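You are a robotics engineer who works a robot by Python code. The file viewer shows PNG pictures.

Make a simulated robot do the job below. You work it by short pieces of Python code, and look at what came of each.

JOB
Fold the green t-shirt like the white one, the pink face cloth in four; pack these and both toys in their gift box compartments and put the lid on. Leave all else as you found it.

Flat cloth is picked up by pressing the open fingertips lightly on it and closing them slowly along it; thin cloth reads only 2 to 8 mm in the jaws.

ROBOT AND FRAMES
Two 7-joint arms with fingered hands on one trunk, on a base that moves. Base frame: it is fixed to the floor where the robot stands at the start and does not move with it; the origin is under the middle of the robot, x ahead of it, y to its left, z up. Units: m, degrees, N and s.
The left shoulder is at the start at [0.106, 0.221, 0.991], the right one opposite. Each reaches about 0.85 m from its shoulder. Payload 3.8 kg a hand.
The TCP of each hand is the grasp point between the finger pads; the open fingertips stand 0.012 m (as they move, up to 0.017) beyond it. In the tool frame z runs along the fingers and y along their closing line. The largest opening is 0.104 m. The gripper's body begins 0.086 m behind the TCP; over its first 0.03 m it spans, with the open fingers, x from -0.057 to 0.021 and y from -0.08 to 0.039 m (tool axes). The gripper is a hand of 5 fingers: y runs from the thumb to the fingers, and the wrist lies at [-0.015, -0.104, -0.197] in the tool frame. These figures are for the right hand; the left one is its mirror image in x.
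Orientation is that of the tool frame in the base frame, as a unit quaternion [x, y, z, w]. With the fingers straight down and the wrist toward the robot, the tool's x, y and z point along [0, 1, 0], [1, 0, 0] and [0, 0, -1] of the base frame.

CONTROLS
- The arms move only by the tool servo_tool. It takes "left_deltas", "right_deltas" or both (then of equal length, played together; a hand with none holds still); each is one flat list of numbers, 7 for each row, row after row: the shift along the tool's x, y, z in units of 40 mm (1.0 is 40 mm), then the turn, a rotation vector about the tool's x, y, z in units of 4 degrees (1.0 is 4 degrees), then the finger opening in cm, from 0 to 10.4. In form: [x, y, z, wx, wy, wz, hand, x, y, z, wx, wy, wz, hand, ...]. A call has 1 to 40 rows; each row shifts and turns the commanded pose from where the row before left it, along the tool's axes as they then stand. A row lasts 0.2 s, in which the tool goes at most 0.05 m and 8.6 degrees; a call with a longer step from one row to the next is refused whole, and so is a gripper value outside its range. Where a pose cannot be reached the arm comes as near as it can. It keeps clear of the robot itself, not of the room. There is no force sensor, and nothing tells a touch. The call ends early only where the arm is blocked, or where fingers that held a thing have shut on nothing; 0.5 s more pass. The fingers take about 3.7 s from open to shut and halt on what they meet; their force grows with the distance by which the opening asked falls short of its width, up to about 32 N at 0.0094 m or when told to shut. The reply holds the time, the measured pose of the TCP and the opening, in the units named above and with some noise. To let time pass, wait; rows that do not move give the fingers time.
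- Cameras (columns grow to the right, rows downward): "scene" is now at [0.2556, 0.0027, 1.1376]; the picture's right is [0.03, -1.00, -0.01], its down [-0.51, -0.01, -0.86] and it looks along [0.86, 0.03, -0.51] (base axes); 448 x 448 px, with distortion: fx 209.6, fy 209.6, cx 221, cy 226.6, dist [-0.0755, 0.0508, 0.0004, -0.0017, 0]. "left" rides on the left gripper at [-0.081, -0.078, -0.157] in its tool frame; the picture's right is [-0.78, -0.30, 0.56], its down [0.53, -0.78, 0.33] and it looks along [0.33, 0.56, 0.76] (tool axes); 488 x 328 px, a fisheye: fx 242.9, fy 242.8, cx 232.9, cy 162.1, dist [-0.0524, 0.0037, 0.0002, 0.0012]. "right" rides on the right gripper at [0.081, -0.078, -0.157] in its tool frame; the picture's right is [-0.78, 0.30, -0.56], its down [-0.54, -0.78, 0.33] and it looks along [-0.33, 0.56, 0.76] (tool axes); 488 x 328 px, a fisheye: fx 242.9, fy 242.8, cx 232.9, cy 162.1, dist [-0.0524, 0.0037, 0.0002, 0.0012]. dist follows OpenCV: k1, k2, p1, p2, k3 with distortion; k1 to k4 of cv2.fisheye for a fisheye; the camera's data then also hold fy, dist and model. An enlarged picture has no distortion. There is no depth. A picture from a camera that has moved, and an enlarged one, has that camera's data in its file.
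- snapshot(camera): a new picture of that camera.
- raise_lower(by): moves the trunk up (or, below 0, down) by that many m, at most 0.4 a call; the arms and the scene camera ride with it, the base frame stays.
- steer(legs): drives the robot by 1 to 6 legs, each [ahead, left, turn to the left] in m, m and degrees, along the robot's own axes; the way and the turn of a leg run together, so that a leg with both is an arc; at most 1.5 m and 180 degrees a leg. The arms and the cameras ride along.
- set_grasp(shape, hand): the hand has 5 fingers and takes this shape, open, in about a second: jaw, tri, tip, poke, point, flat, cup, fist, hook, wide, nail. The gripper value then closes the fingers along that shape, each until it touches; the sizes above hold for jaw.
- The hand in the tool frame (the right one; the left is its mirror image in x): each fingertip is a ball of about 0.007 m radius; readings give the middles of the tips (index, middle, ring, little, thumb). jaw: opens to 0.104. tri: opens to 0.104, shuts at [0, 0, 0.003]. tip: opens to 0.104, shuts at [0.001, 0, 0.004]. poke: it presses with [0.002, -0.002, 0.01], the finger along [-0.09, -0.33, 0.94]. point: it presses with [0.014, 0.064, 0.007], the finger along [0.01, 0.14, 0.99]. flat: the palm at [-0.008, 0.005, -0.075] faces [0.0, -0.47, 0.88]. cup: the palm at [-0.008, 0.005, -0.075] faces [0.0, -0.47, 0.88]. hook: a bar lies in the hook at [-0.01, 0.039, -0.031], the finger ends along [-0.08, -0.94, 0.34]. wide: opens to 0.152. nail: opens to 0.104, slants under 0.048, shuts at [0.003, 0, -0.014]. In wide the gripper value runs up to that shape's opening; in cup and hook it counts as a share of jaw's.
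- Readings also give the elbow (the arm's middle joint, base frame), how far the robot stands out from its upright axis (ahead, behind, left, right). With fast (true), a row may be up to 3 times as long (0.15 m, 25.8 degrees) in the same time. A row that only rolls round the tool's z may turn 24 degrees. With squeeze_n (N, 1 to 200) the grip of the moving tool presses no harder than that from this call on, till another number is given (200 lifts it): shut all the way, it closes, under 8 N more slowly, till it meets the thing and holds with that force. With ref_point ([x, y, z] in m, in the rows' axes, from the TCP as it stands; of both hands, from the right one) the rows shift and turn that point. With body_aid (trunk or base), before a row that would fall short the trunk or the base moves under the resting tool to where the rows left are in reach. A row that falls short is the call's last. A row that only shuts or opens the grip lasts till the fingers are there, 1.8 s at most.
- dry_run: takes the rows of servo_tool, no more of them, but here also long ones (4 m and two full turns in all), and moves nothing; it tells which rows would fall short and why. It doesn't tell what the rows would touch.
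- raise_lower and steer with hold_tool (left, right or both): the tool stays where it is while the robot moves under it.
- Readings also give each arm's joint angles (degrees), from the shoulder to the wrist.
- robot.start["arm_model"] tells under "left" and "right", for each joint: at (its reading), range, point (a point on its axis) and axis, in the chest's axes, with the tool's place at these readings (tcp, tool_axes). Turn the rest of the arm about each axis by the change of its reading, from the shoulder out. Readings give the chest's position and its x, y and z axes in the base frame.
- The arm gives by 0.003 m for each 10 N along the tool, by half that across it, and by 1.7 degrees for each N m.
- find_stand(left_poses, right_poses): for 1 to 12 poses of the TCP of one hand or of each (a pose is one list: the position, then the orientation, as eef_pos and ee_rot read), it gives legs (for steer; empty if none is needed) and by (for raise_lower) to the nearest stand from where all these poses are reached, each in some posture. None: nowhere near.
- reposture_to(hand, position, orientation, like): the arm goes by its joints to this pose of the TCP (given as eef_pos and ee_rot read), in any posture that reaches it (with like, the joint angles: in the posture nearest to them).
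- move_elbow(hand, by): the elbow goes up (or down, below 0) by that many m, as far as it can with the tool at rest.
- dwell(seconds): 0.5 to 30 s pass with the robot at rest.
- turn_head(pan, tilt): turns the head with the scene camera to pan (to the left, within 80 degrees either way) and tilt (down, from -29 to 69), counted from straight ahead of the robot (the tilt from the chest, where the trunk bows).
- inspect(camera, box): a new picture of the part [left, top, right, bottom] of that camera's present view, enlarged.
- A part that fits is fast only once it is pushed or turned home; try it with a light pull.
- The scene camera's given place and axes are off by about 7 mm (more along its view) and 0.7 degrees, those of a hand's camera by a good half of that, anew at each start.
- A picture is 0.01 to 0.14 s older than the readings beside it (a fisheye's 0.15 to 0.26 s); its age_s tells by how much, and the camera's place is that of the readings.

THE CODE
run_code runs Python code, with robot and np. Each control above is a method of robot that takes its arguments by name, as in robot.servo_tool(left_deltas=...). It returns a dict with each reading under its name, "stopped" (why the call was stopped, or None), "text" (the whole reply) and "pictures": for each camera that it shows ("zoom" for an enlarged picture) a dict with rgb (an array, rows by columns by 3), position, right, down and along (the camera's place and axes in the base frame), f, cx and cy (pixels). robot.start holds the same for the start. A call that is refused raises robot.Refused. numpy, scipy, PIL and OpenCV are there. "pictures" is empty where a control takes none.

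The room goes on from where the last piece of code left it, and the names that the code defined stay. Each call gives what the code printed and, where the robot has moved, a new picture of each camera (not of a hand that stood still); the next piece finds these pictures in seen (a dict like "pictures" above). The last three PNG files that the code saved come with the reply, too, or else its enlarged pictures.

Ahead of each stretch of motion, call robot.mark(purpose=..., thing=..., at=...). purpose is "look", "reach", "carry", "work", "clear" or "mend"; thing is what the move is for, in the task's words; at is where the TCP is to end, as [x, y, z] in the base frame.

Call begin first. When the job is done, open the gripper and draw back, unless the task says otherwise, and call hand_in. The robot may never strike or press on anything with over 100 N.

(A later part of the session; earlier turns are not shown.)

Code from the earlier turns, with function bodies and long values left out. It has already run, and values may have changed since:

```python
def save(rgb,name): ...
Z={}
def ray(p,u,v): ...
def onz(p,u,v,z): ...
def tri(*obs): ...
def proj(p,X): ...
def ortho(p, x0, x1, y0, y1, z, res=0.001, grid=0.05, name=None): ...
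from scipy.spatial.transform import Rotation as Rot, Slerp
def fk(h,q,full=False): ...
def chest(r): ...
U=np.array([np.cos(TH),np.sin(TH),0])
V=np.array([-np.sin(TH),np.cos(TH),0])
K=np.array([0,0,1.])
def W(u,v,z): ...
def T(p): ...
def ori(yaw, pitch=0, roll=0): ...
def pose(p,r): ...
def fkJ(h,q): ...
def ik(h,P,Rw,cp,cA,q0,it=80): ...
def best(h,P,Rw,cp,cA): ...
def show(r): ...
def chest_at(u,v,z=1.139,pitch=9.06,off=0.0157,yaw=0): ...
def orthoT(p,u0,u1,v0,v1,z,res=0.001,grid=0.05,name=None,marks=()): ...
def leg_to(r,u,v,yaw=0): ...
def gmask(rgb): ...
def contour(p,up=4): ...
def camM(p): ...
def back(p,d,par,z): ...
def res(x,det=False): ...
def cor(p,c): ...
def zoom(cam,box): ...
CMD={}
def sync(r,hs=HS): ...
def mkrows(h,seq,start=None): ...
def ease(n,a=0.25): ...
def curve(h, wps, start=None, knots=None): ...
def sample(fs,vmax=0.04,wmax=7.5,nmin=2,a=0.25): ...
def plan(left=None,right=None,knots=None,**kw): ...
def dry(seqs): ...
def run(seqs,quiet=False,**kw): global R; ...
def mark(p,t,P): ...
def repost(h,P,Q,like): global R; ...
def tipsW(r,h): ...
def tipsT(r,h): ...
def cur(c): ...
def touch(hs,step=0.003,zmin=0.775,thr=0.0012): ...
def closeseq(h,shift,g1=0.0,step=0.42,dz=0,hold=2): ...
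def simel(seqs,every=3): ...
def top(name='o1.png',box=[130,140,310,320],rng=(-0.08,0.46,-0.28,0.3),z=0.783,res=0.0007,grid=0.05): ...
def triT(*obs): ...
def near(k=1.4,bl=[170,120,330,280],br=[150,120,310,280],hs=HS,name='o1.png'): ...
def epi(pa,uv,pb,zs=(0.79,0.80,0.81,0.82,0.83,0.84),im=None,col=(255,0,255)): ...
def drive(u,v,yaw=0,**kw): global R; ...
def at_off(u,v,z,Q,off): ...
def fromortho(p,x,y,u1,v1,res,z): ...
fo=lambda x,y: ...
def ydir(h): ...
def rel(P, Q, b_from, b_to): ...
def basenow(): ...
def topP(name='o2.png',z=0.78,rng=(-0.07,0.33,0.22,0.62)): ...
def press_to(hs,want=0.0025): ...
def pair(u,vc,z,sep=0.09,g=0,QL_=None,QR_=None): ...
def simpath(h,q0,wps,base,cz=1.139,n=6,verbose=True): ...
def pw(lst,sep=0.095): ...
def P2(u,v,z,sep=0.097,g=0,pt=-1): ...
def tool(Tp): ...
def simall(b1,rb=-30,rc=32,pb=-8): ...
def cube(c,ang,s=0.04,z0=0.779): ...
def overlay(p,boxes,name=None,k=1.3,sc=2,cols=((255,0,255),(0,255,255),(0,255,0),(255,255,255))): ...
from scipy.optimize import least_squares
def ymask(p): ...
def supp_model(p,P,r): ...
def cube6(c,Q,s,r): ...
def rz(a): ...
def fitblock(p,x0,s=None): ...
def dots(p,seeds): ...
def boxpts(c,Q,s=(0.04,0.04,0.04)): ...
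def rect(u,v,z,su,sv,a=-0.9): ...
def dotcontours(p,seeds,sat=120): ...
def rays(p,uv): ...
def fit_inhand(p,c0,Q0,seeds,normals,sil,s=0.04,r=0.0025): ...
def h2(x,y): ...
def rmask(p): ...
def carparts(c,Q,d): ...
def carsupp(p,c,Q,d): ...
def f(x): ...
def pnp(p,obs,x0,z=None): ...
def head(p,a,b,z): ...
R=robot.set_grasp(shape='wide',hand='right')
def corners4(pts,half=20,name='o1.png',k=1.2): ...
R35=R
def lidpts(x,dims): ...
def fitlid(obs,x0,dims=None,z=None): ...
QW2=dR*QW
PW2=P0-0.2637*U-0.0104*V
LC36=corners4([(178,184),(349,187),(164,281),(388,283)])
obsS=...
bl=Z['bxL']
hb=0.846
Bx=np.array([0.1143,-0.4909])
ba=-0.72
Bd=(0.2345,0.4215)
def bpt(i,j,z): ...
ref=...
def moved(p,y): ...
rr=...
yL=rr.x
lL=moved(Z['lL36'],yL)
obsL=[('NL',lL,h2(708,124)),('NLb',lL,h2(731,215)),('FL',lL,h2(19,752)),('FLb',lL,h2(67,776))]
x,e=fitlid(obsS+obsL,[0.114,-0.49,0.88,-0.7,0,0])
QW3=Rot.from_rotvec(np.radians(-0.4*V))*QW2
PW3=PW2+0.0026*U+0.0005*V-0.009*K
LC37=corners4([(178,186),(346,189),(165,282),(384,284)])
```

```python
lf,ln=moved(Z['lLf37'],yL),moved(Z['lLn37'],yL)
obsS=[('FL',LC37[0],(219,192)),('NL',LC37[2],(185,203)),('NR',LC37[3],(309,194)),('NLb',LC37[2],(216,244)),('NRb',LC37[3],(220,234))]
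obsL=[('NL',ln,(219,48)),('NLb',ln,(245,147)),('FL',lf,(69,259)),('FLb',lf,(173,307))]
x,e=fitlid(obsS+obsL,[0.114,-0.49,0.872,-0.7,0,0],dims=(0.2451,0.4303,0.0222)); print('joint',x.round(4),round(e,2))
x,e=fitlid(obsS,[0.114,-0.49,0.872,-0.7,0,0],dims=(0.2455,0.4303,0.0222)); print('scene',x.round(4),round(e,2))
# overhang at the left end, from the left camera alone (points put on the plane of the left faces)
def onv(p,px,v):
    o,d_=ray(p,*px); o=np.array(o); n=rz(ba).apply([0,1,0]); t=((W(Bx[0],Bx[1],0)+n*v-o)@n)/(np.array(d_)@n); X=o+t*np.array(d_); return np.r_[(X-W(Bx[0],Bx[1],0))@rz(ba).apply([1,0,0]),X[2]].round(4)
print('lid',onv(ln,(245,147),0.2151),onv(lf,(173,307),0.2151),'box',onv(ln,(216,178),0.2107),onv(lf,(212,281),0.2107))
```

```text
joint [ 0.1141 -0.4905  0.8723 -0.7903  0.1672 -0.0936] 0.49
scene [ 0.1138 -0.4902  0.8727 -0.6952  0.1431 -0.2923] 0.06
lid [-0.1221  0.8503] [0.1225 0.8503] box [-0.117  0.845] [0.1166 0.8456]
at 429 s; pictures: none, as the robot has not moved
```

```python
PW4=PW3+0.0002*U-0.0003*V
cs=[(PW4-z*K,QW3,7.0) for z in (0.002,0.005,0.008,0.011,0.014,0.017,0.0195,0.021)]
run({'right':cs})
Z['lLn38']=zoom('left',[320,0,380,60]); Z['lLf38']=zoom('left',[178,80,238,140]); save(np.clip(np.hstack([Z['lLf38']['rgb'],Z['lLn38']['rgb']])*1.5,0,255).astype(np.uint8),'o3.png')
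LC38=corners4([(179,190),(342,193),(167,286),(380,288)])
```

```text
right t 430.8 T [ 0.1062 -0.4952  0.865 ] err mm [-0.7  1.5  1.2] rot [-0.1  0.   0.2] w 0.1 
   tips [[0.0064, 0.0609, 0.0005], [-0.0117, 0.0603, 0.003], [-0.0279, 0.0567, 0.0008], [-0.0002, -0.05, 0.0032]] 
   q [81.0, 67.6, -84.0, 125.8, 96.0, -51.3, -39.5] elb [-0.097 -0.863  1.095]
at 431 s; pictures: scene, right, o3.png, o1.png
```

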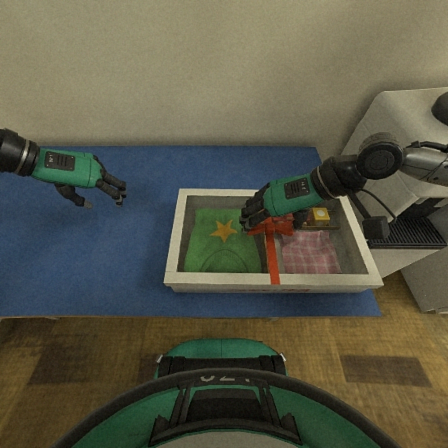

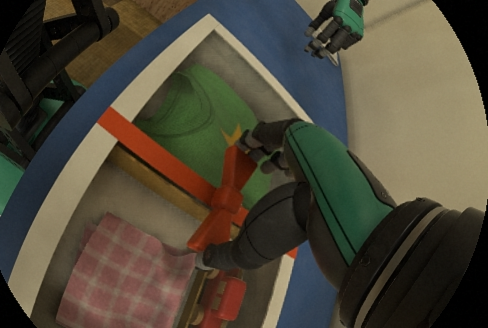

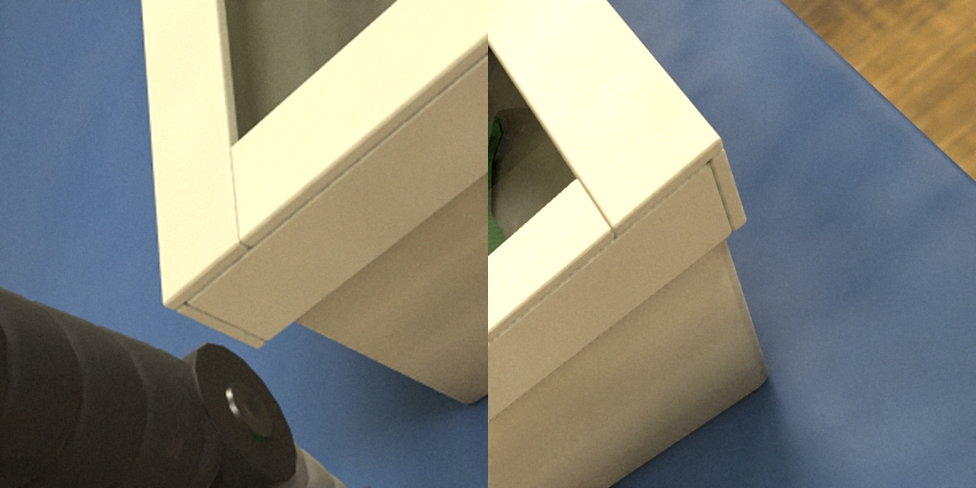

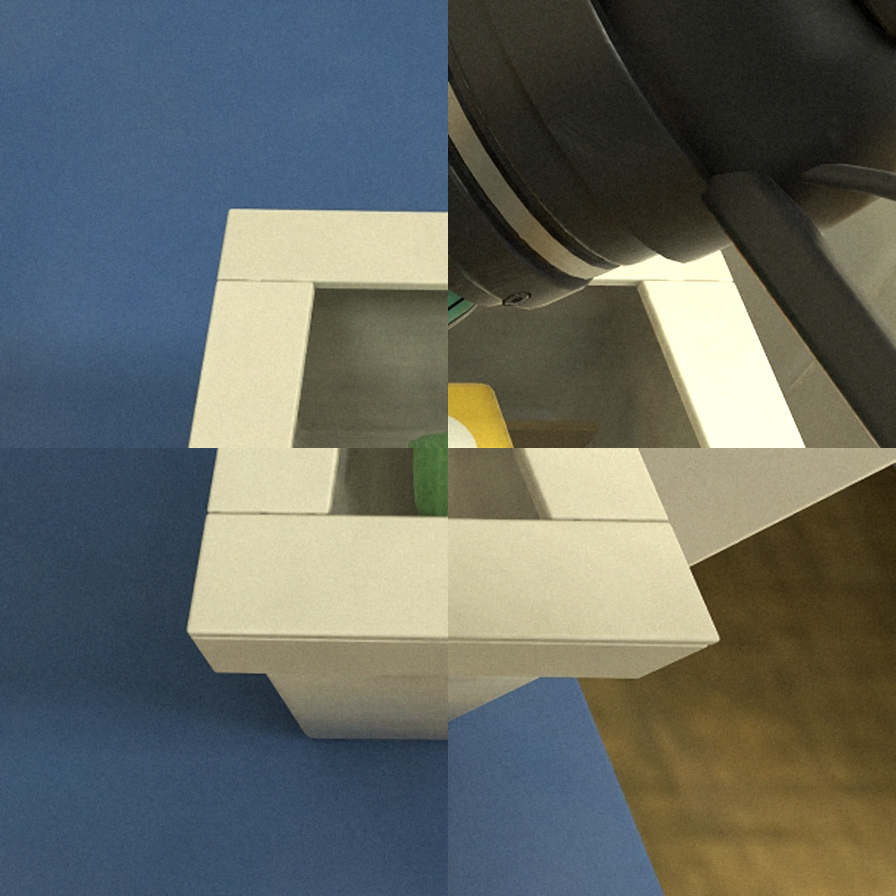

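```python
mark('work','gift box lid',PW4-0.029*K)
cs=[(PW4-z*K,QW3,7.0) for z in (0.023,0.025,0.027,0.029,0.029)]
run({'right':cs})
def lidstate(tag):
    a=zoom('left',[320,0,380,60]); b=zoom('left',[178,80,238,140]); Z['n'+tag],Z['f'+tag]=a,b
    save(np.clip(np.hstack([b['rgb'],a['rgb']])*1.5,0,255).astype(np.uint8),'o3.png')
    Z['LC'+tag]=corners4([(179,190),(342,193),(167,286),(380,288)])
    Z['w'+tag]=zoom('right',[130,115,300,285]); save(np.hstack([np.clip(Z[k]['rgb']*1.4,0,255).astype(np.uint8) for k in ('w35','w'+tag)]),'o2.png')
lidstate('39')
```

```text
right t 432.1 T [ 0.1064 -0.4951  0.8621] err mm [-0.5  1.6  6.3] rot [-0.1 -0.3  0.2] w 0.1002 
   tips [[0.0064, 0.0609, 0.0005], [-0.0117, 0.0603, 0.003], [-0.0279, 0.0567, 0.0008], [-0.0012, -0.0499, 0.0026]] 
   q [80.4, 67.6, -84.1, 125.8, 95.4, -50.8, -39.6] elb [-0.097 -0.863  1.094]
at 432 s; pictures: scene, o3.png, o1.png, o2.png
```

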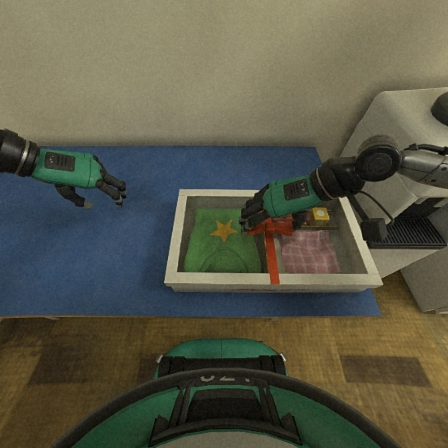

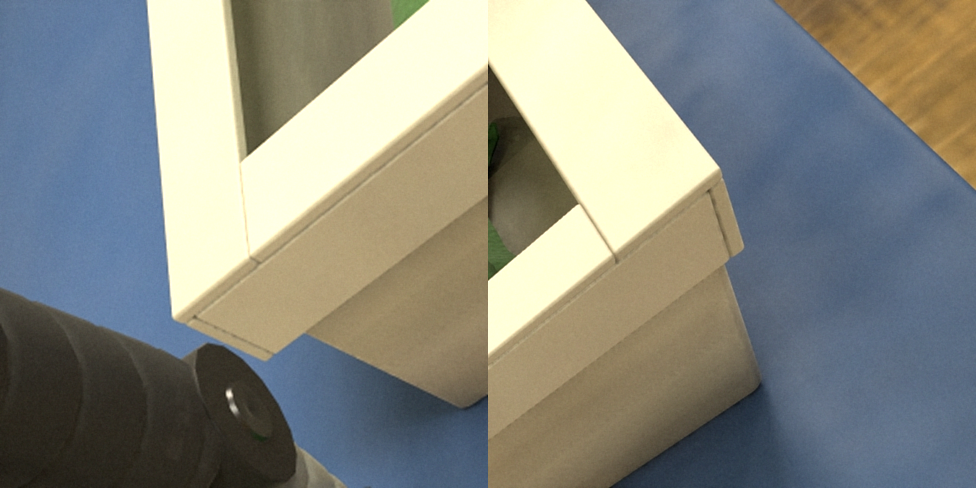

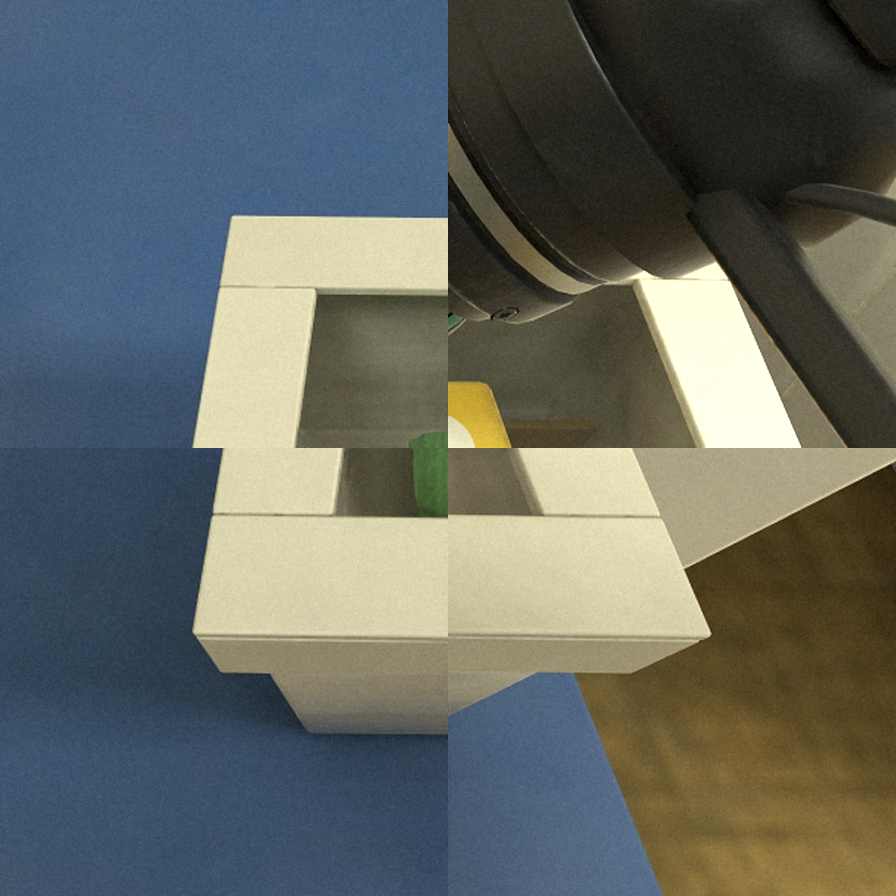

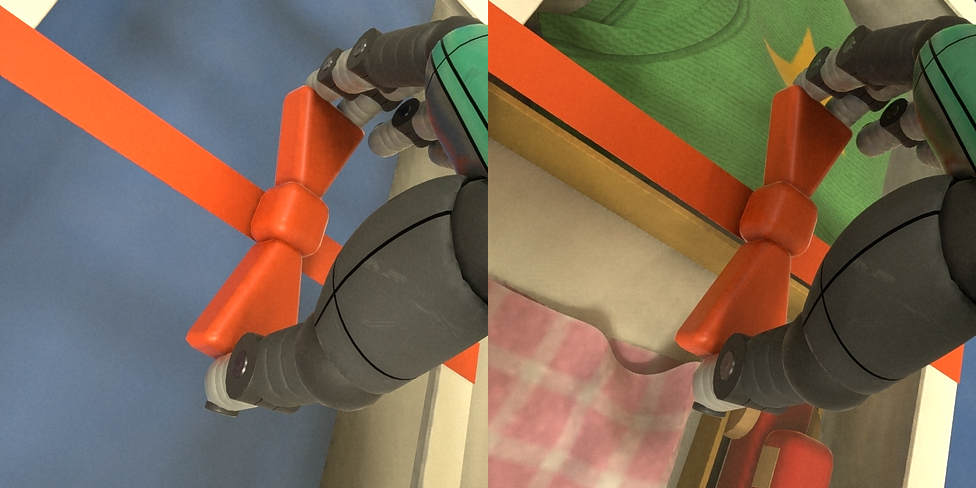

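```python
cs=[(PW4-z*K,QW3,7.0) for z in (0.026,0.0235,0.0215,0.020,0.020)]
run({'right':cs})
lidstate('40')
def onv2(tag,pl,pb): 
    p=moved(Z['n'+tag],yL); return onv(p,pl,0.2151),onv(p,pb,0.2107)
```

```text
right t 433.4 T [ 0.1066 -0.4952  0.8653] err mm [-0.3  1.5  0.5] rot [-0.  0.  0.] w 0.1002 
   tips [[0.0064, 0.0609, 0.0005], [-0.0117, 0.0603, 0.003], [-0.0279, 0.0567, 0.0008], [0.0005, -0.0495, 0.0031]] 
   q [80.7, 67.6, -83.7, 125.8, 95.9, -51.5, -39.3] elb [-0.097 -0.863  1.095]
at 433 s; pictures: scene, right, o3.png, o1.png, o2.png
```

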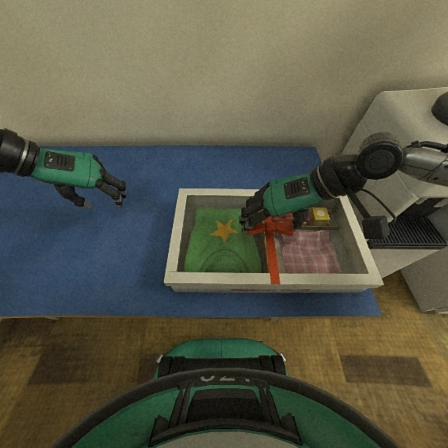

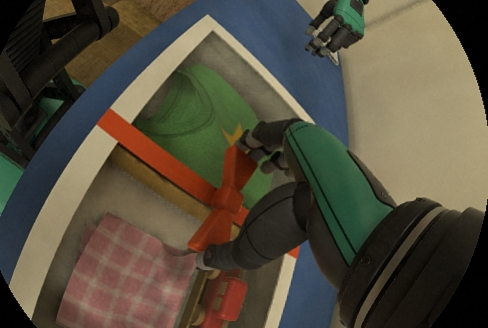

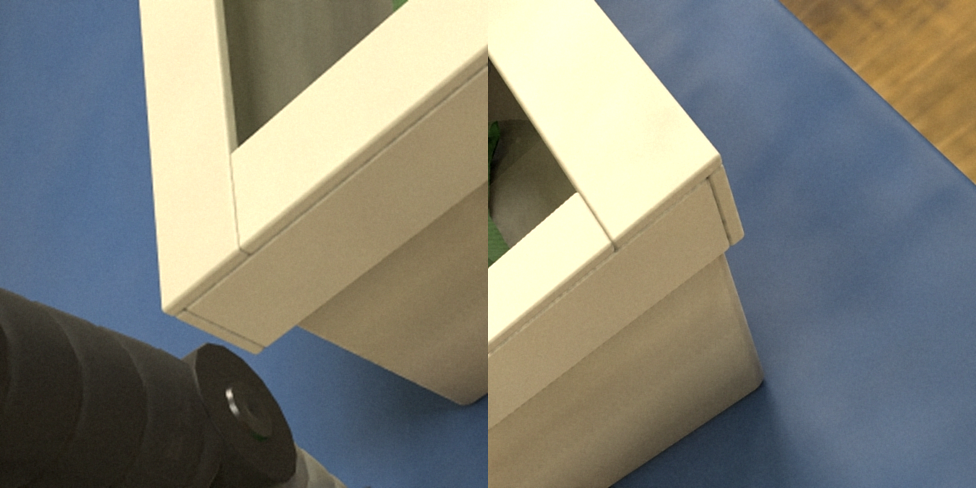

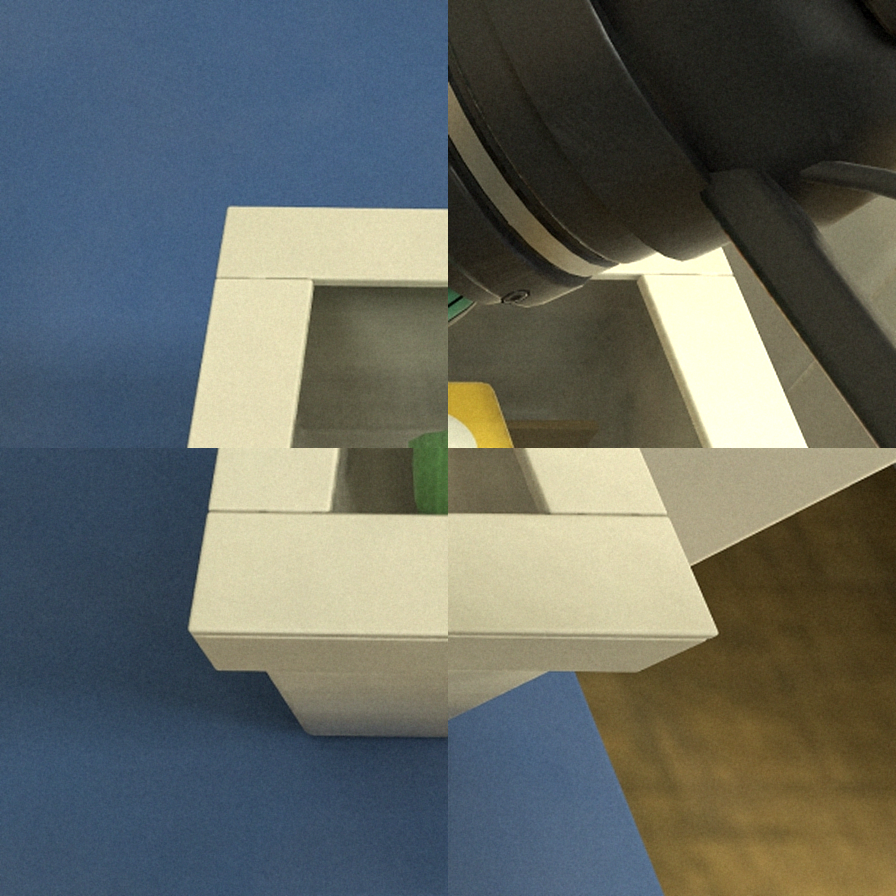

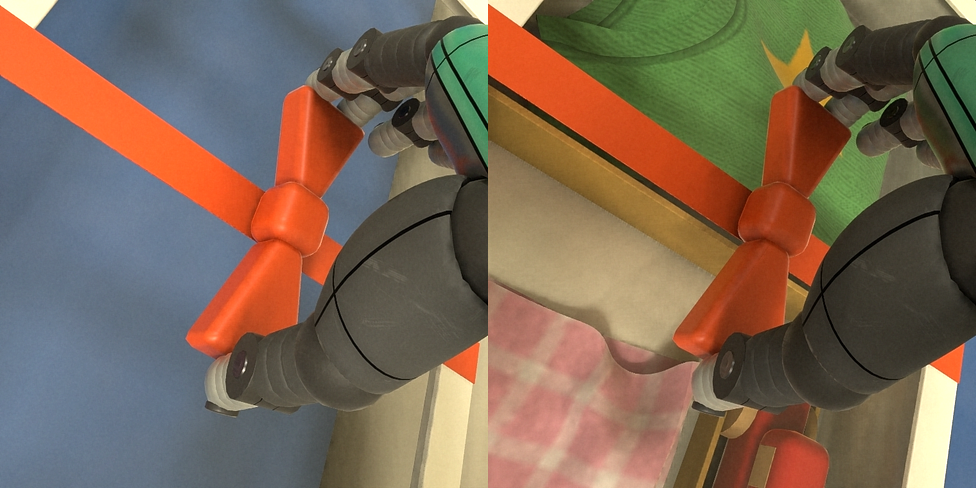

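```python
Z['n38'],Z['f38'],Z['LC38']=Z['lLn38'],Z['lLf38'],LC38
dat={'38':dict(S=[(230,209),(187,184),(272,192),(215,224),(191,230)],L=[(232,139),(258,222),(163,302),(258,348)]),
     '39':dict(S=[(233,215),(193,184),(263,186),(220,224),(184,225)],L=[(232,170),(256,246),(172,318),(267,360)]),
     '40':dict(S=[(228,206),(189,182),(270,186),(216,222),(190,223)],L=[(233,156),(256,236),(162,309),(257,353)])}
for t,dd in dat.items():
    C=Z['LC'+t]; ln,lf=moved(Z['n'+t],yL),moved(Z['f'+t],yL); s=dd['S']; l=dd['L']
    oS=[('FL',C[0],s[0]),('NL',C[2],s[1]),('NR',C[3],s[2]),('NLb',C[2],s[3]),('NRb',C[3],s[4])]; oL=[('NL',ln,l[0]),('NLb',ln,l[1]),('FL',lf,l[2]),('FLb',lf,l[3])]
    x,e=fitlid(oS+oL,[0.114,-0.49,0.85,-0.7,0,0],dims=(0.2451,0.4303,0.0222)); P=lidpts(x,(0.2451,0.4303,0.0222))
    print(t,x.round(4),round(e,2),{k:round(P[k][2],4) for k in ('FL','FR','NL','NR')},'cam',T(C[0]['position']).round(4),T(Z['n'+t]['position']).round(4),Z['n'+t].get('age_s'))
    x,e=fitlid(oS,[0.114,-0.49,0.85,-0.7,0,0],dims=(0.2455,0.4303,0.0222)); print('   scene only',x.round(4),round(e,2))
save(np.clip(np.vstack([np.hstack([Z['n'+t]['rgb'][80:420,130:400] for t in dat]),np.hstack([Z['f'+t]['rgb'][200:440,130:400] for t in dat])])*1.4,0,255).astype(np.uint8),'o1.png')
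```

```text
38 [ 0.1144 -0.491   0.8512 -1.1397  0.4566  0.647 ] 0.54 {'FL': np.float64(0.8515), 'FR': np.float64(0.8481), 'NL': np.float64(0.8543), 'NR': np.float64(0.8509)} cam [-0.133  -0.3821  1.2467] [ 0.0385 -0.0639  1.0301] 0.18
   scene only [ 0.1141 -0.4905  0.8518 -1.0689  0.3337  0.3635] 0.07
39 [ 0.1148 -0.4901  0.8494 -1.182  -0.2843  0.2522] 0.43 {'FL': np.float64(0.8478), 'FR': np.float64(0.8499), 'NL': np.float64(0.8489), 'NR': np.float64(0.851)} cam [-0.134  -0.3818  1.247 ] [ 0.0371 -0.0635  1.0298] 0.174
   scene only [ 0.1146 -0.4906  0.85   -0.9719  0.2661  0.4651] 0.14
40 [ 0.1152 -0.4901  0.8515 -1.1452 -0.1085  0.118 ] 0.41 {'FL': np.float64(0.8508), 'FR': np.float64(0.8517), 'NL': np.float64(0.8514), 'NR': np.float64(0.8522)} cam [-0.1328 -0.382   1.2467] [ 0.0381 -0.0634  1.0299] 0.168
   scene only [ 0.1149 -0.4904  0.8522 -0.9642  0.3052  0.1922] 0.06
at 433 s; pictures: o1.png
```

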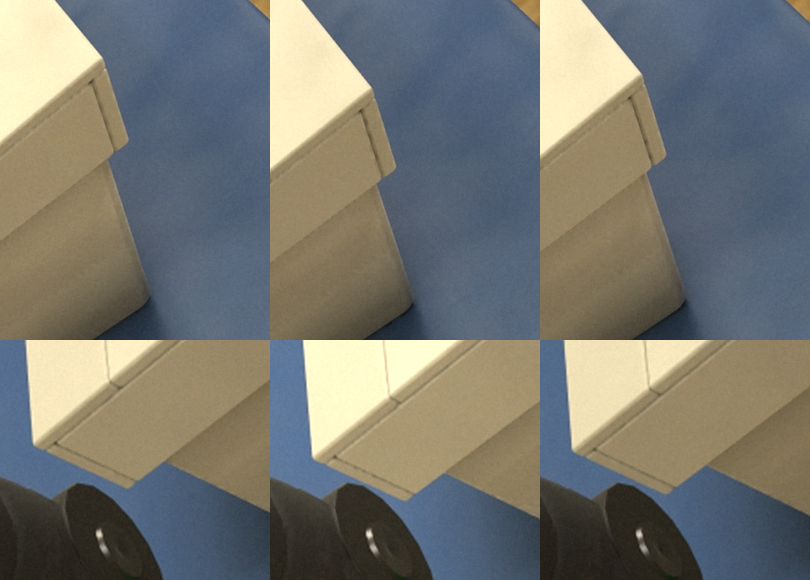

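```python
QW4=Rot.from_euler('z',0.15,degrees=True)*QW3; PW5=PW4-0.0004*U-0.0002*V
mark('work','gift box lid',PW5-0.034*K)
cs=[(PW5-z*K,QW4,7.0) for z in (0.016,0.010,0.004,0.0,0.0,0.002,0.005,0.009,0.013,0.017,0.021,0.024,0.027,0.030,0.032,0.034,0.034,0.034)]
run({'right':cs})
lidstate('41')
```

```text
STOPPED stopped in row 14 (right hand): the arm was blocked; the commanded pose is now the measured one
t: 436.6
left_eef_pos: [0.7677, -0.2427, 0.8948]
left_ee_rot: [0.981, 0.172, 0.087, -0.013]
left_gripper_width: 0.0491
left_shape: tri
left_fingertips: [[-0.0093, 0.0307, 0.0039], [0.0088, 0.0317, 0.0049], [0.0246, -0.0074, -0.0545], [0.0366, -0.0098, -0.0608], [0.0007, -0.0331, 0.0028]]
left_joint angles: [83.5, 84.8, -81.3, 116.6, 110.6, -53.6, -58.5]
left_elbow: [0.404, -0.0429, 1.124]
right_eef_pos: [0.7669, -0.6209, 0.8801]
right_ee_rot: [-0.054, 0.997, 0.004, 0.059]
right_gripper_width: 0.0989
right_shape: wide
right_fingertips: [[0.0054, 0.0623, 0.0005], [-0.0112, 0.0606, 0.0025], [-0.0
right t 436.6 T [ 0.1084 -0.4946  0.8801] err mm [ 1.9  2.3 29.3] rot [ 0.2 -0.9  0.6] w 0.0989 
   tips [[0.0054, 0.0623, 0.0005], [-0.0112, 0.0606, 0.0025], [-0.0279, 0.0567, 0.0008], [-0.0001, -0.049, 0.0038]] 
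   q [82.7, 68.1, -83.2, 126.9, 96.2, -52.3, -37.9] elb [-0.097 -0.865  1.1  ]
at 437 s; pictures: scene, right, o3.png, o1.png, o2.png
```

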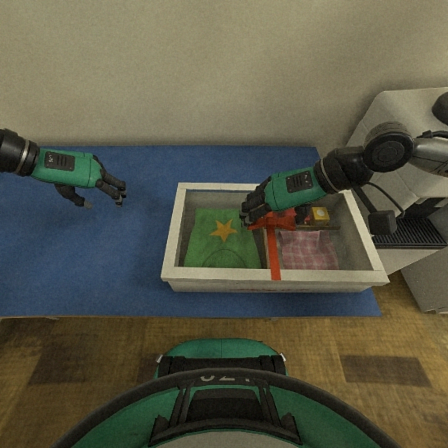

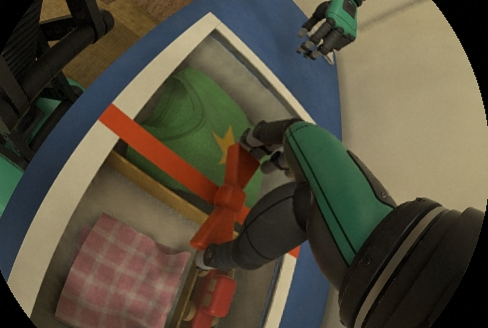

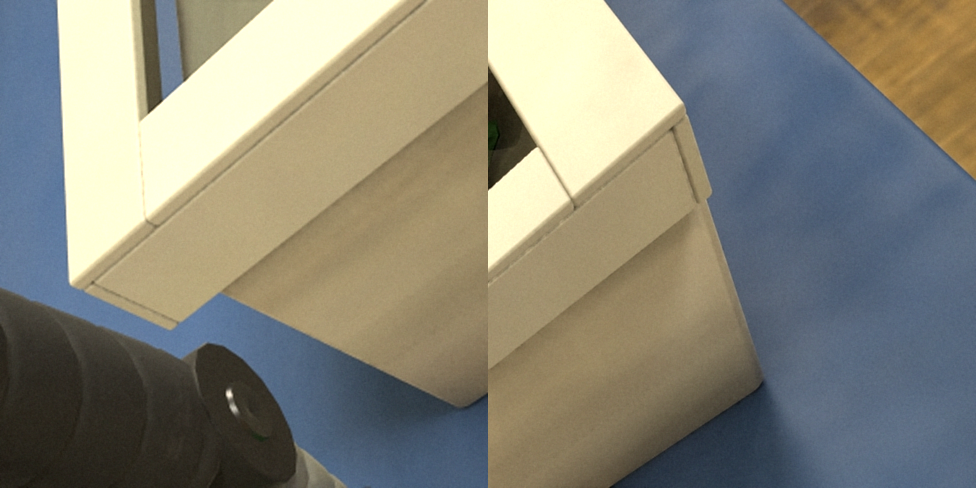

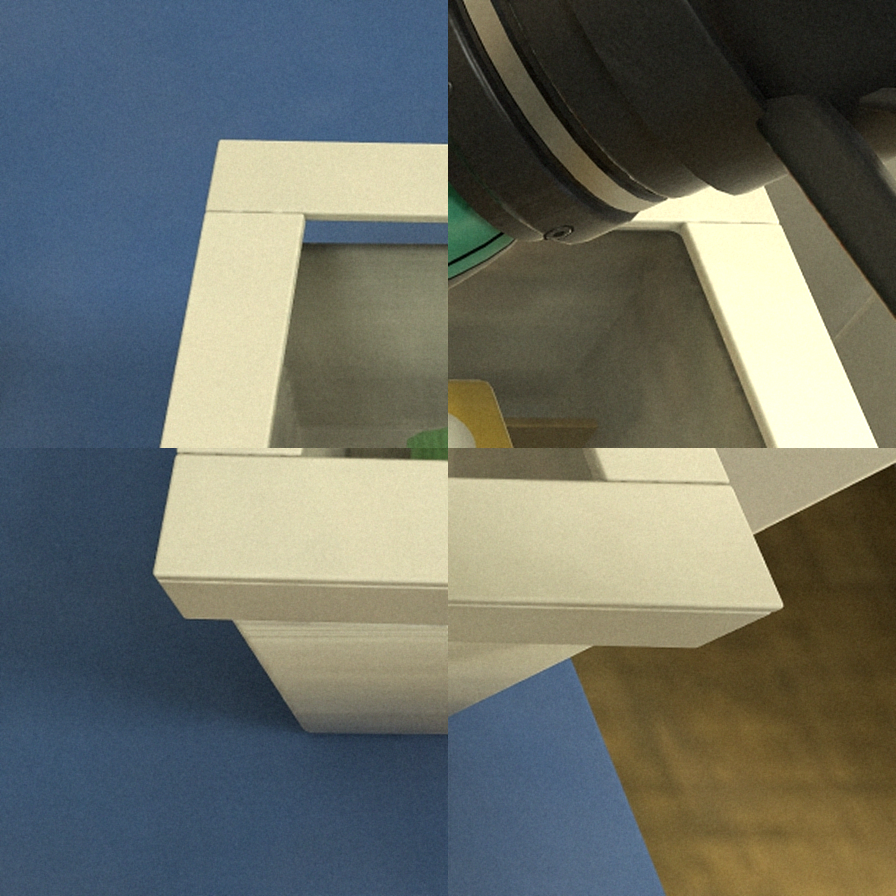

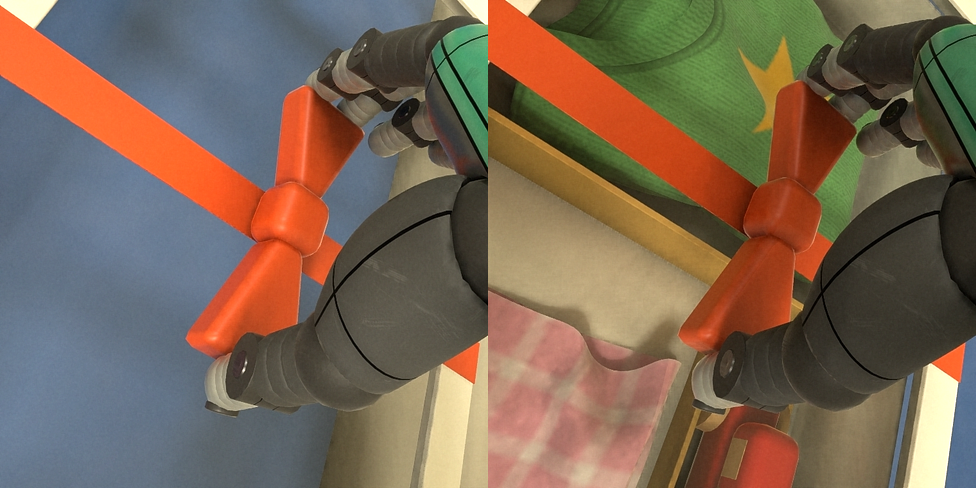

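```python
sync(R,hs=('right',)); CMD['right'][2]=7.0
print(R['text'][-900:])
def fitstate(t,s,l):
    C=Z['LC'+t]; ln,lf=moved(Z['n'+t],yL),moved(Z['f'+t],yL)
    oS=[('FL',C[0],s[0]),('NL',C[2],s[1]),('NR',C[3],s[2]),('NLb',C[2],s[3]),('NRb',C[3],s[4])]; oL=[('NL',ln,l[0]),('NLb',ln,l[1]),('FL',lf,l[2]),('FLb',lf,l[3])]
    x,e=fitlid(oS+oL,[0.114,-0.49,0.85,-0.7,0,0],dims=(0.2451,0.4303,0.0222)); P=lidpts(x,(0.2451,0.4303,0.0222))
    print(t,'joint',x.round(4),round(e,2),{k:float(round(P[k][2],4)) for k in ('FL','FR','NL','NR')})
    x2,e=fitlid(oS,[0.114,-0.49,0.85,-0.7,0,0],dims=(0.2455,0.4303,0.0222)); print('   scene only',x2.round(4),round(e,2)); return x,x2
x,x2=fitstate('41',[(219,140),(153,126),(336,159),(185,170),(248,200)],[(196,102),(223,195),(70,283),(172,329)])
C=Z['LC41']; print('box NL bottom',T(onz(C[2],304,284,0.779)).round(4),'far rim L',T(onz(C[0],375,243,0.846)).round(4),'FR',T(onz(C[1],236,231,0.846)).round(4))
C=LC37; print('before: NL bottom',T(onz(C[2],329,334,0.779)).round(4),'far rim L',T(onz(C[0],375,292,0.846)).round(4),'FR',T(onz(C[1],193,277,0.846)).round(4))
Z['nb41']=zoom('scene',[160,265,390,305]); save(overlay(Z['nb41'],[],k=1.3),'o1.png')
```

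```text
16.6, 110.6, -53.6, -58.5]
left_elbow: [0.404, -0.0429, 1.124]
right_eef_pos: [0.7669, -0.6209, 0.8801]
right_ee_rot: [-0.054, 0.997, 0.004, 0.059]
right_gripper_width: 0.0989
right_shape: wide
right_fingertips: [[0.0054, 0.0623, 0.0005], [-0.0112, 0.0606, 0.0025], [-0.0279, 0.0567, 0.0008], [-0.0427, 0.0549, -0.0184], [-0.0001, -0.049, 0.0038]]
right_joint angles: [82.7, 68.1, -83.2, 126.9, 96.2, -52.3, -37.9]
right_elbow: [0.612, -1.015, 1.1001]
right joints allow a turn about the tool's z of: [50.0, -170.0]
trunk travel left (down, up): [-0.214, 0.242]
robot x, y, heading: [0.3644, -0.5582, 7.6]
stands out: [0.49, 0.38, 0.58, 0.55]
chest position: [0.3779, -0.5605, 1.1403]
chest axes: [[0.9792, 0.1316, -0.1544], [-0.1333, 0.9911, -0.0002], [0.153, 0.0207, 0.988]]
head pan, tilt: [0.0, 48.0]
stopped in row 14 (right hand): the arm was blocked; the commanded pose is now the measured one
41 joint [ 0.1161 -0.4887  0.8698 -1.8556 -0.3643  0.1899] 0.45 {'FL': 0.8681, 'FR': 0.8708, 'NL': 0.8689, 'NR': 0.8716}
   scene only [ 0.1157 -0.4892  0.8704 -1.6063  0.2085  0.3646] 0.12
box NL bottom [-0.0012 -0.2788  0.779 ] far rim L [ 0.2357 -0.3106  0.846 ] FR [ 0.2305 -0.704   0.846 ]
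before: NL bottom [-0.0019 -0.2797  0.779 ] far rim L [ 0.2347 -0.3085  0.846 ] FR [ 0.2299 -0.7042  0.846 ]
at 437 s; pictures: o1.png
```

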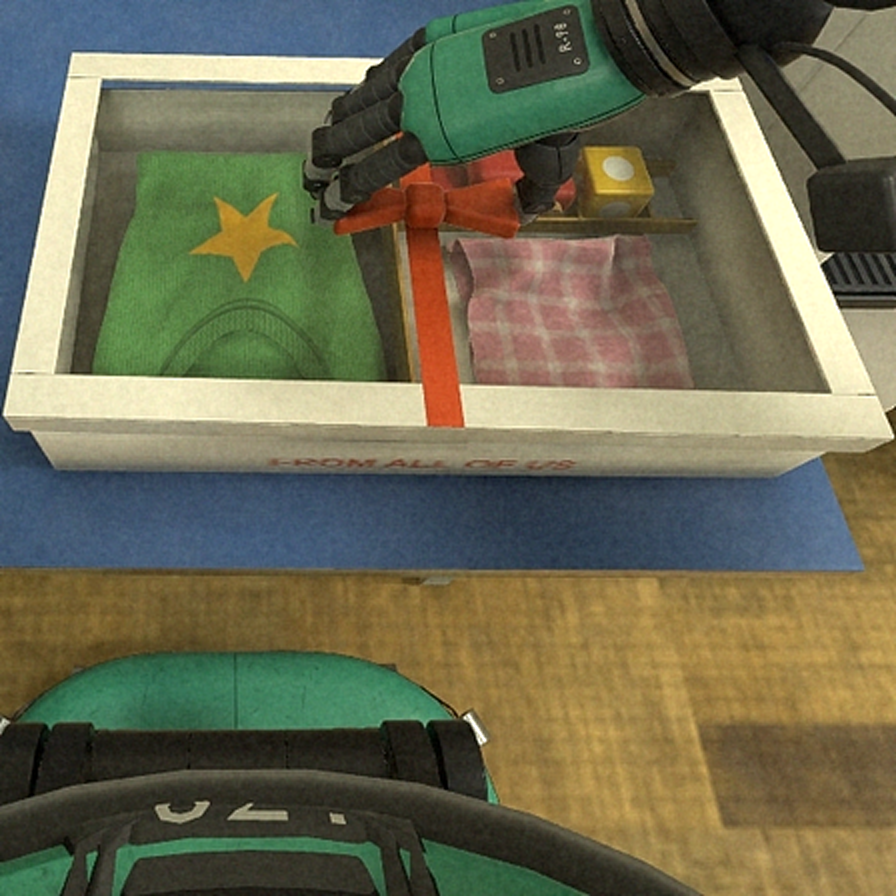

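```python
P0,Q0,_=CMD['right']
QW6=Rot.from_euler('z',1.0,degrees=True)*Q0; PW6=P0-0.0009*U-0.0013*V+0.003*K
mark('mend','gift box lid',PW6)
run({'right':[(P0+0.002*K,Q0,7.0),(P0+0.0035*K,Q0,7.0),(PW6+0.0005*K,QW6,7.0),(PW6,QW6,7.0)]})
lidstate('42')
```

```text
right t 438.1 T [ 0.1076 -0.4959  0.8798] err mm [ 0.   0.  -3.3] rot [-0.4  0.1  0.2] w 0.101 
   tips [[0.0058, 0.062, -0.0005], [-0.0109, 0.0617, 0.0029], [-0.0279, 0.0567, 0.0008], [-0.0022, -0.0481, 0.004]] 
   q [82.3, 68.3, -83.0, 126.7, 97.4, -52.3, -39.7] elb [-0.098 -0.865  1.1  ]
at 438 s; pictures: scene, o3.png, o1.png, o2.png
```

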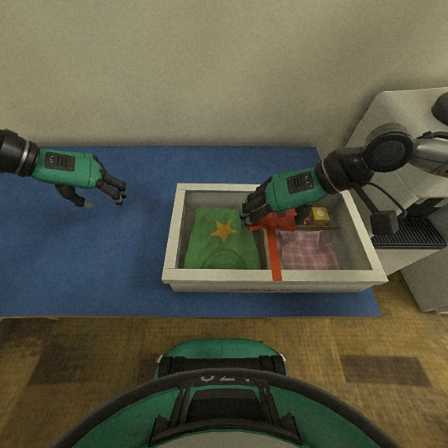

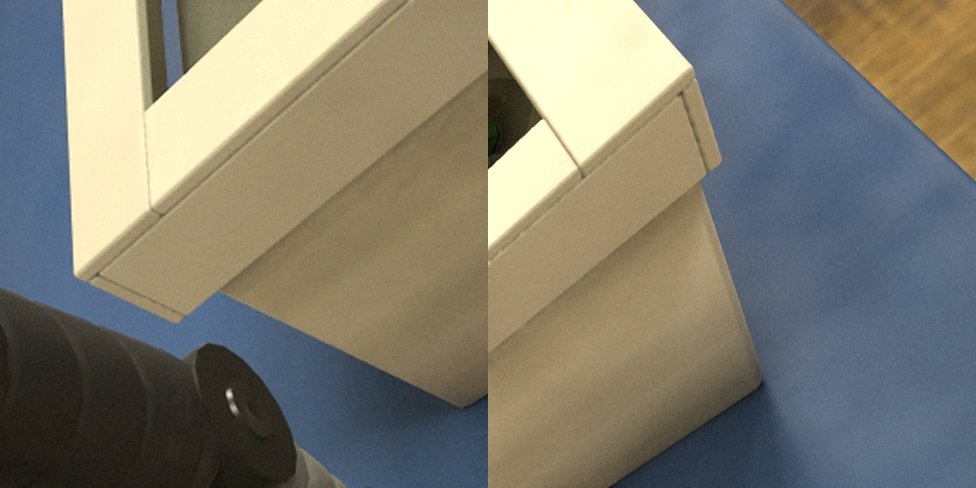

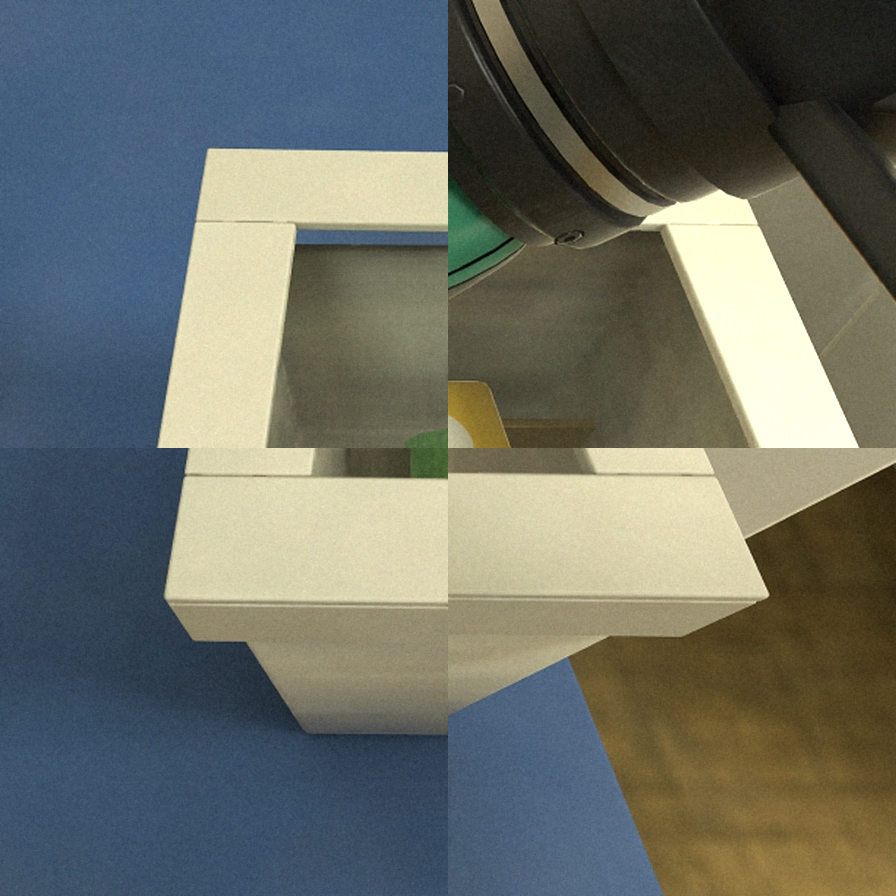

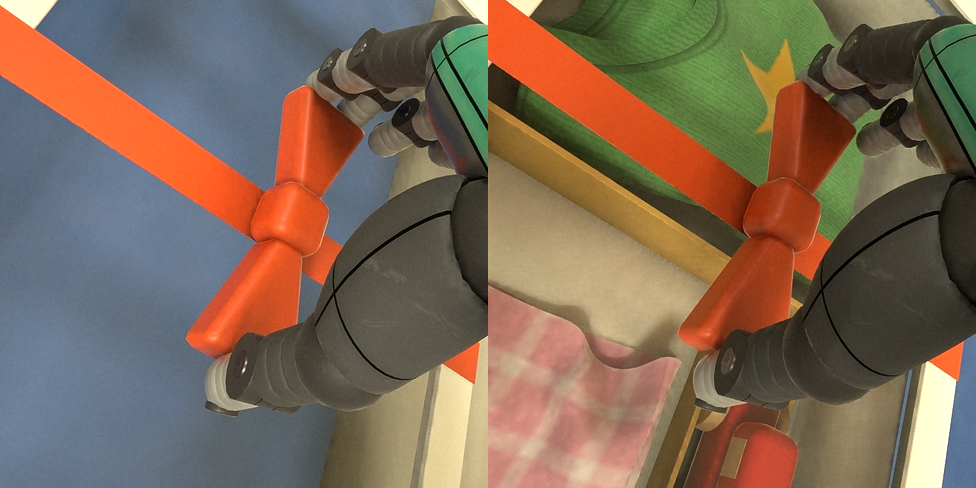

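```python
x,x2=fitstate('42',[(208,149),(164,150),(321,150),(193,193),(236,189)],[(207,66),(234,163),(74,274),(179,323)])
C=Z['LC42']; print('box NL bottom',T(onz(C[2],305,286,0.779)).round(4),'far rim L',T(onz(C[0],375,245,0.846)).round(4))
ln,lf=moved(Z['n42'],yL),moved(Z['f42'],yL)
print('lid',onv(ln,(234,163),0.2165),onv(lf,(179,323),0.2165),'box',onv(ln,(212,185),0.2115),onv(lf,(220,293),0.2115),'box bottom',onv(ln,(275,382),0.2115),onv(lf,(464,407),0.2115))
ln,lf=moved(Z['lLn37'],yL),moved(Z['lLf37'],yL); print('box bottom before',onv(ln,(279,380),0.2107),onv(lf,(468,404),0.2107))
print(T(onz(moved(Z['n42'],yL),275,382,0.779)),T(onz(moved(Z['f42'],yL),464,407,0.779)),T(onz(ln,279,380,0.779)),T(onz(lf,468,404,0.779)))
```

```text
42 joint [ 0.1163 -0.4898  0.868  -0.8349  0.6252  0.3067] 0.68 {'FL': 0.8697, 'FR': 0.865, 'NL': 0.871, 'NR': 0.8663}
   scene only [ 0.1157 -0.4896  0.8689 -0.6893  0.6861 -0.0899] 0.11
box NL bottom [-0.0011 -0.2791  0.779 ] far rim L [ 0.2358 -0.3108  0.846 ]
lid [-0.1196  0.849 ] [0.1245 0.8467] box [-0.116   0.8439] [0.118  0.8418] box bottom [-0.116   0.7779] [0.1166 0.7769]
box bottom before [-0.1168  0.7779] [0.1158 0.7773]
[ 0.0012 -0.277   0.779 ] [ 0.232  -0.2791  0.779 ] [ 0.0003 -0.2778  0.779 ] [ 0.2314 -0.2802  0.779 ]
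at 438 s; pictures: none, as the robot has not moved
```

```python
QW7=Rot.from_euler('z',0.2,degrees=True)*QW6; PW7=PW6-0.0012*U-0.0003*V
mark('carry','gift box lid',PW7-0.02*K)
run({'right':[(PW7+0.0005*K,QW7,7.0),(PW7,QW7,7.0),(PW7-0.002*K,QW7,7.0),(PW7-0.004*K,QW7,7.0),(PW7-0.0055*K,QW7,7.0)]})
lidstate('43')
```

```text
right t 439.6 T [ 0.1059 -0.496   0.8741] err mm [-0.4  0.2 -3.5] rot [-0.3  0.1  0.2] w 0.1003 
   tips [[0.0058, 0.0632, 0.0002], [-0.0109, 0.0617, 0.0029], [-0.0279, 0.0567, 0.0008], [-0.0022, -0.0481, 0.004]] 
   q [81.6, 68.3, -83.3, 126.6, 96.8, -51.9, -40.2] elb [-0.099 -0.864  1.098]
at 440 s; pictures: scene, right, o3.png, o1.png, o2.png
```

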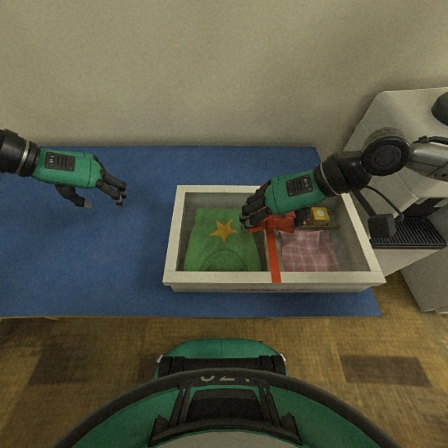

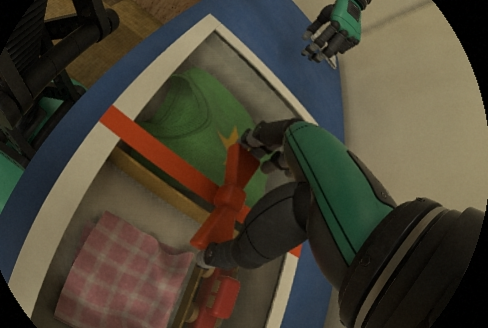

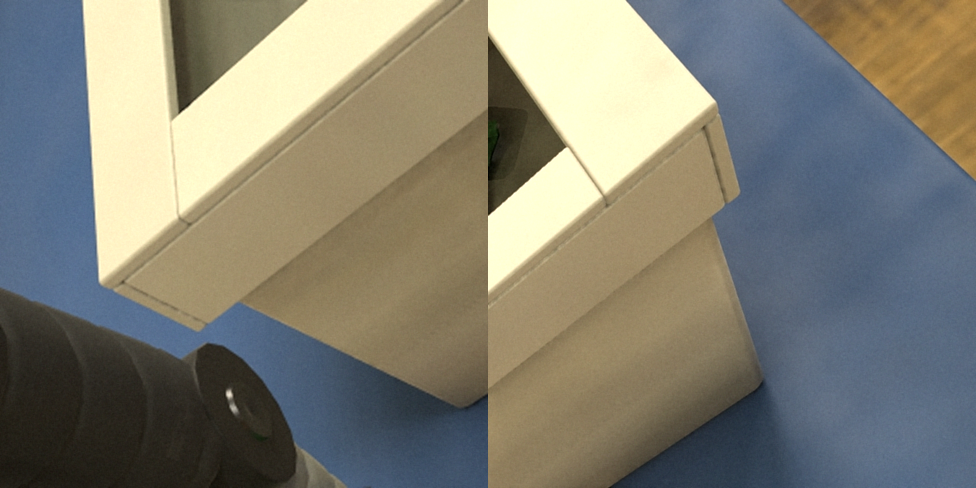

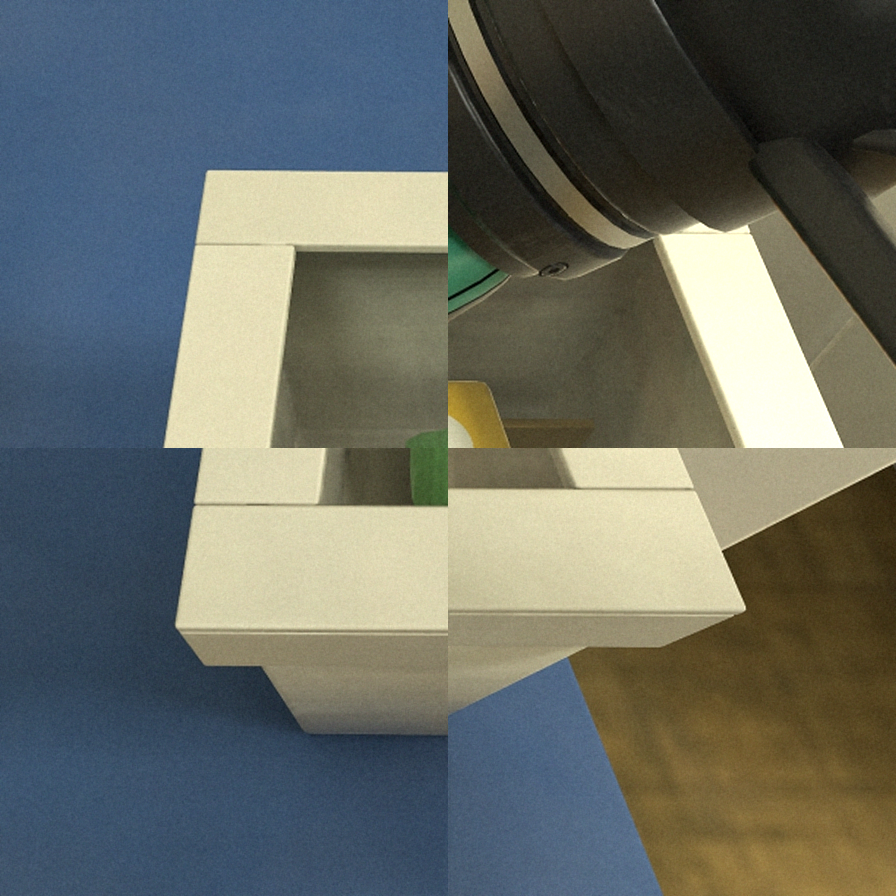

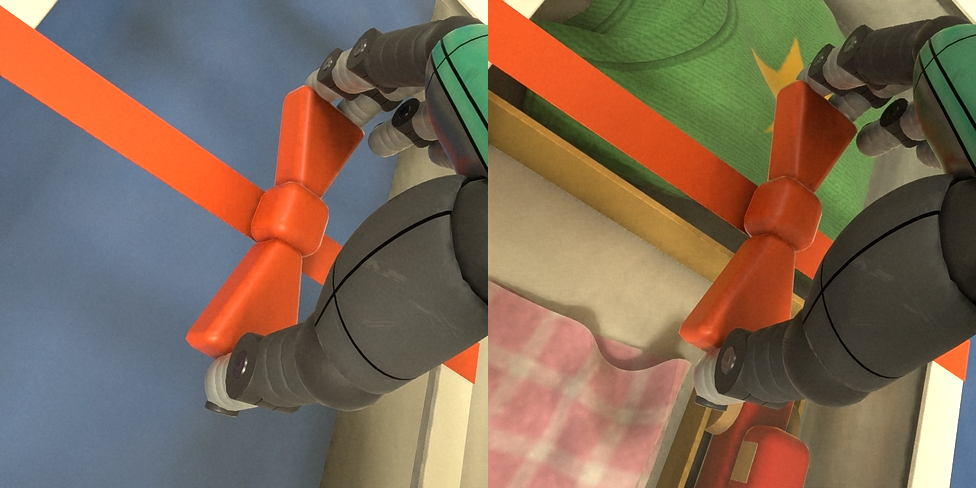

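```python
x,x2=fitstate('43',[(207,170),(175,178),(299,162),(204,217),(214,199)],[(229,103),(252,195),(100,283),(201,331)])
print(R['right_eef_pos'][2],CMD['right'][0][2])
```

```text
43 joint [ 0.1152 -0.4893  0.8628 -0.6731  0.0782 -0.9624] 0.58 {'FL': 0.8652, 'FR': 0.8646, 'NL': 0.8611, 'NR': 0.8605}
   scene only [ 0.1145 -0.4897  0.8635 -0.3765  0.6566 -0.7591] 0.05
0.8741 0.8776
at 440 s; pictures: none, as the robot has not moved
```

```python
QW8=Rot.from_euler('z',-0.1,degrees=True)*Rot.from_rotvec(np.radians(0.6*V))*QW7
def at(z): P=PW7.copy(); P[2]=z; return P
run({'right':[(at(z),QW8,7.0) for z in (0.875,0.872,0.869,0.866,0.8635,0.862)]})
```

```text
right t 441.0 T [ 0.1063 -0.4956  0.8606] err mm [-0.1  0.6 -1.4] rot [-0.2 -0.   0.2] w 0.1 
   tips [[0.0063, 0.0618, 0.0007], [-0.0109, 0.0617, 0.0029], [-0.0279, 0.0567, 0.0008], [-0.0015, -0.0482, 0.0031]] 
   q [80.1, 67.6, -84.0, 125.6, 95.7, -50.9, -40.5] elb [-0.097 -0.864  1.093]
at 441 s; pictures: scene, right
```

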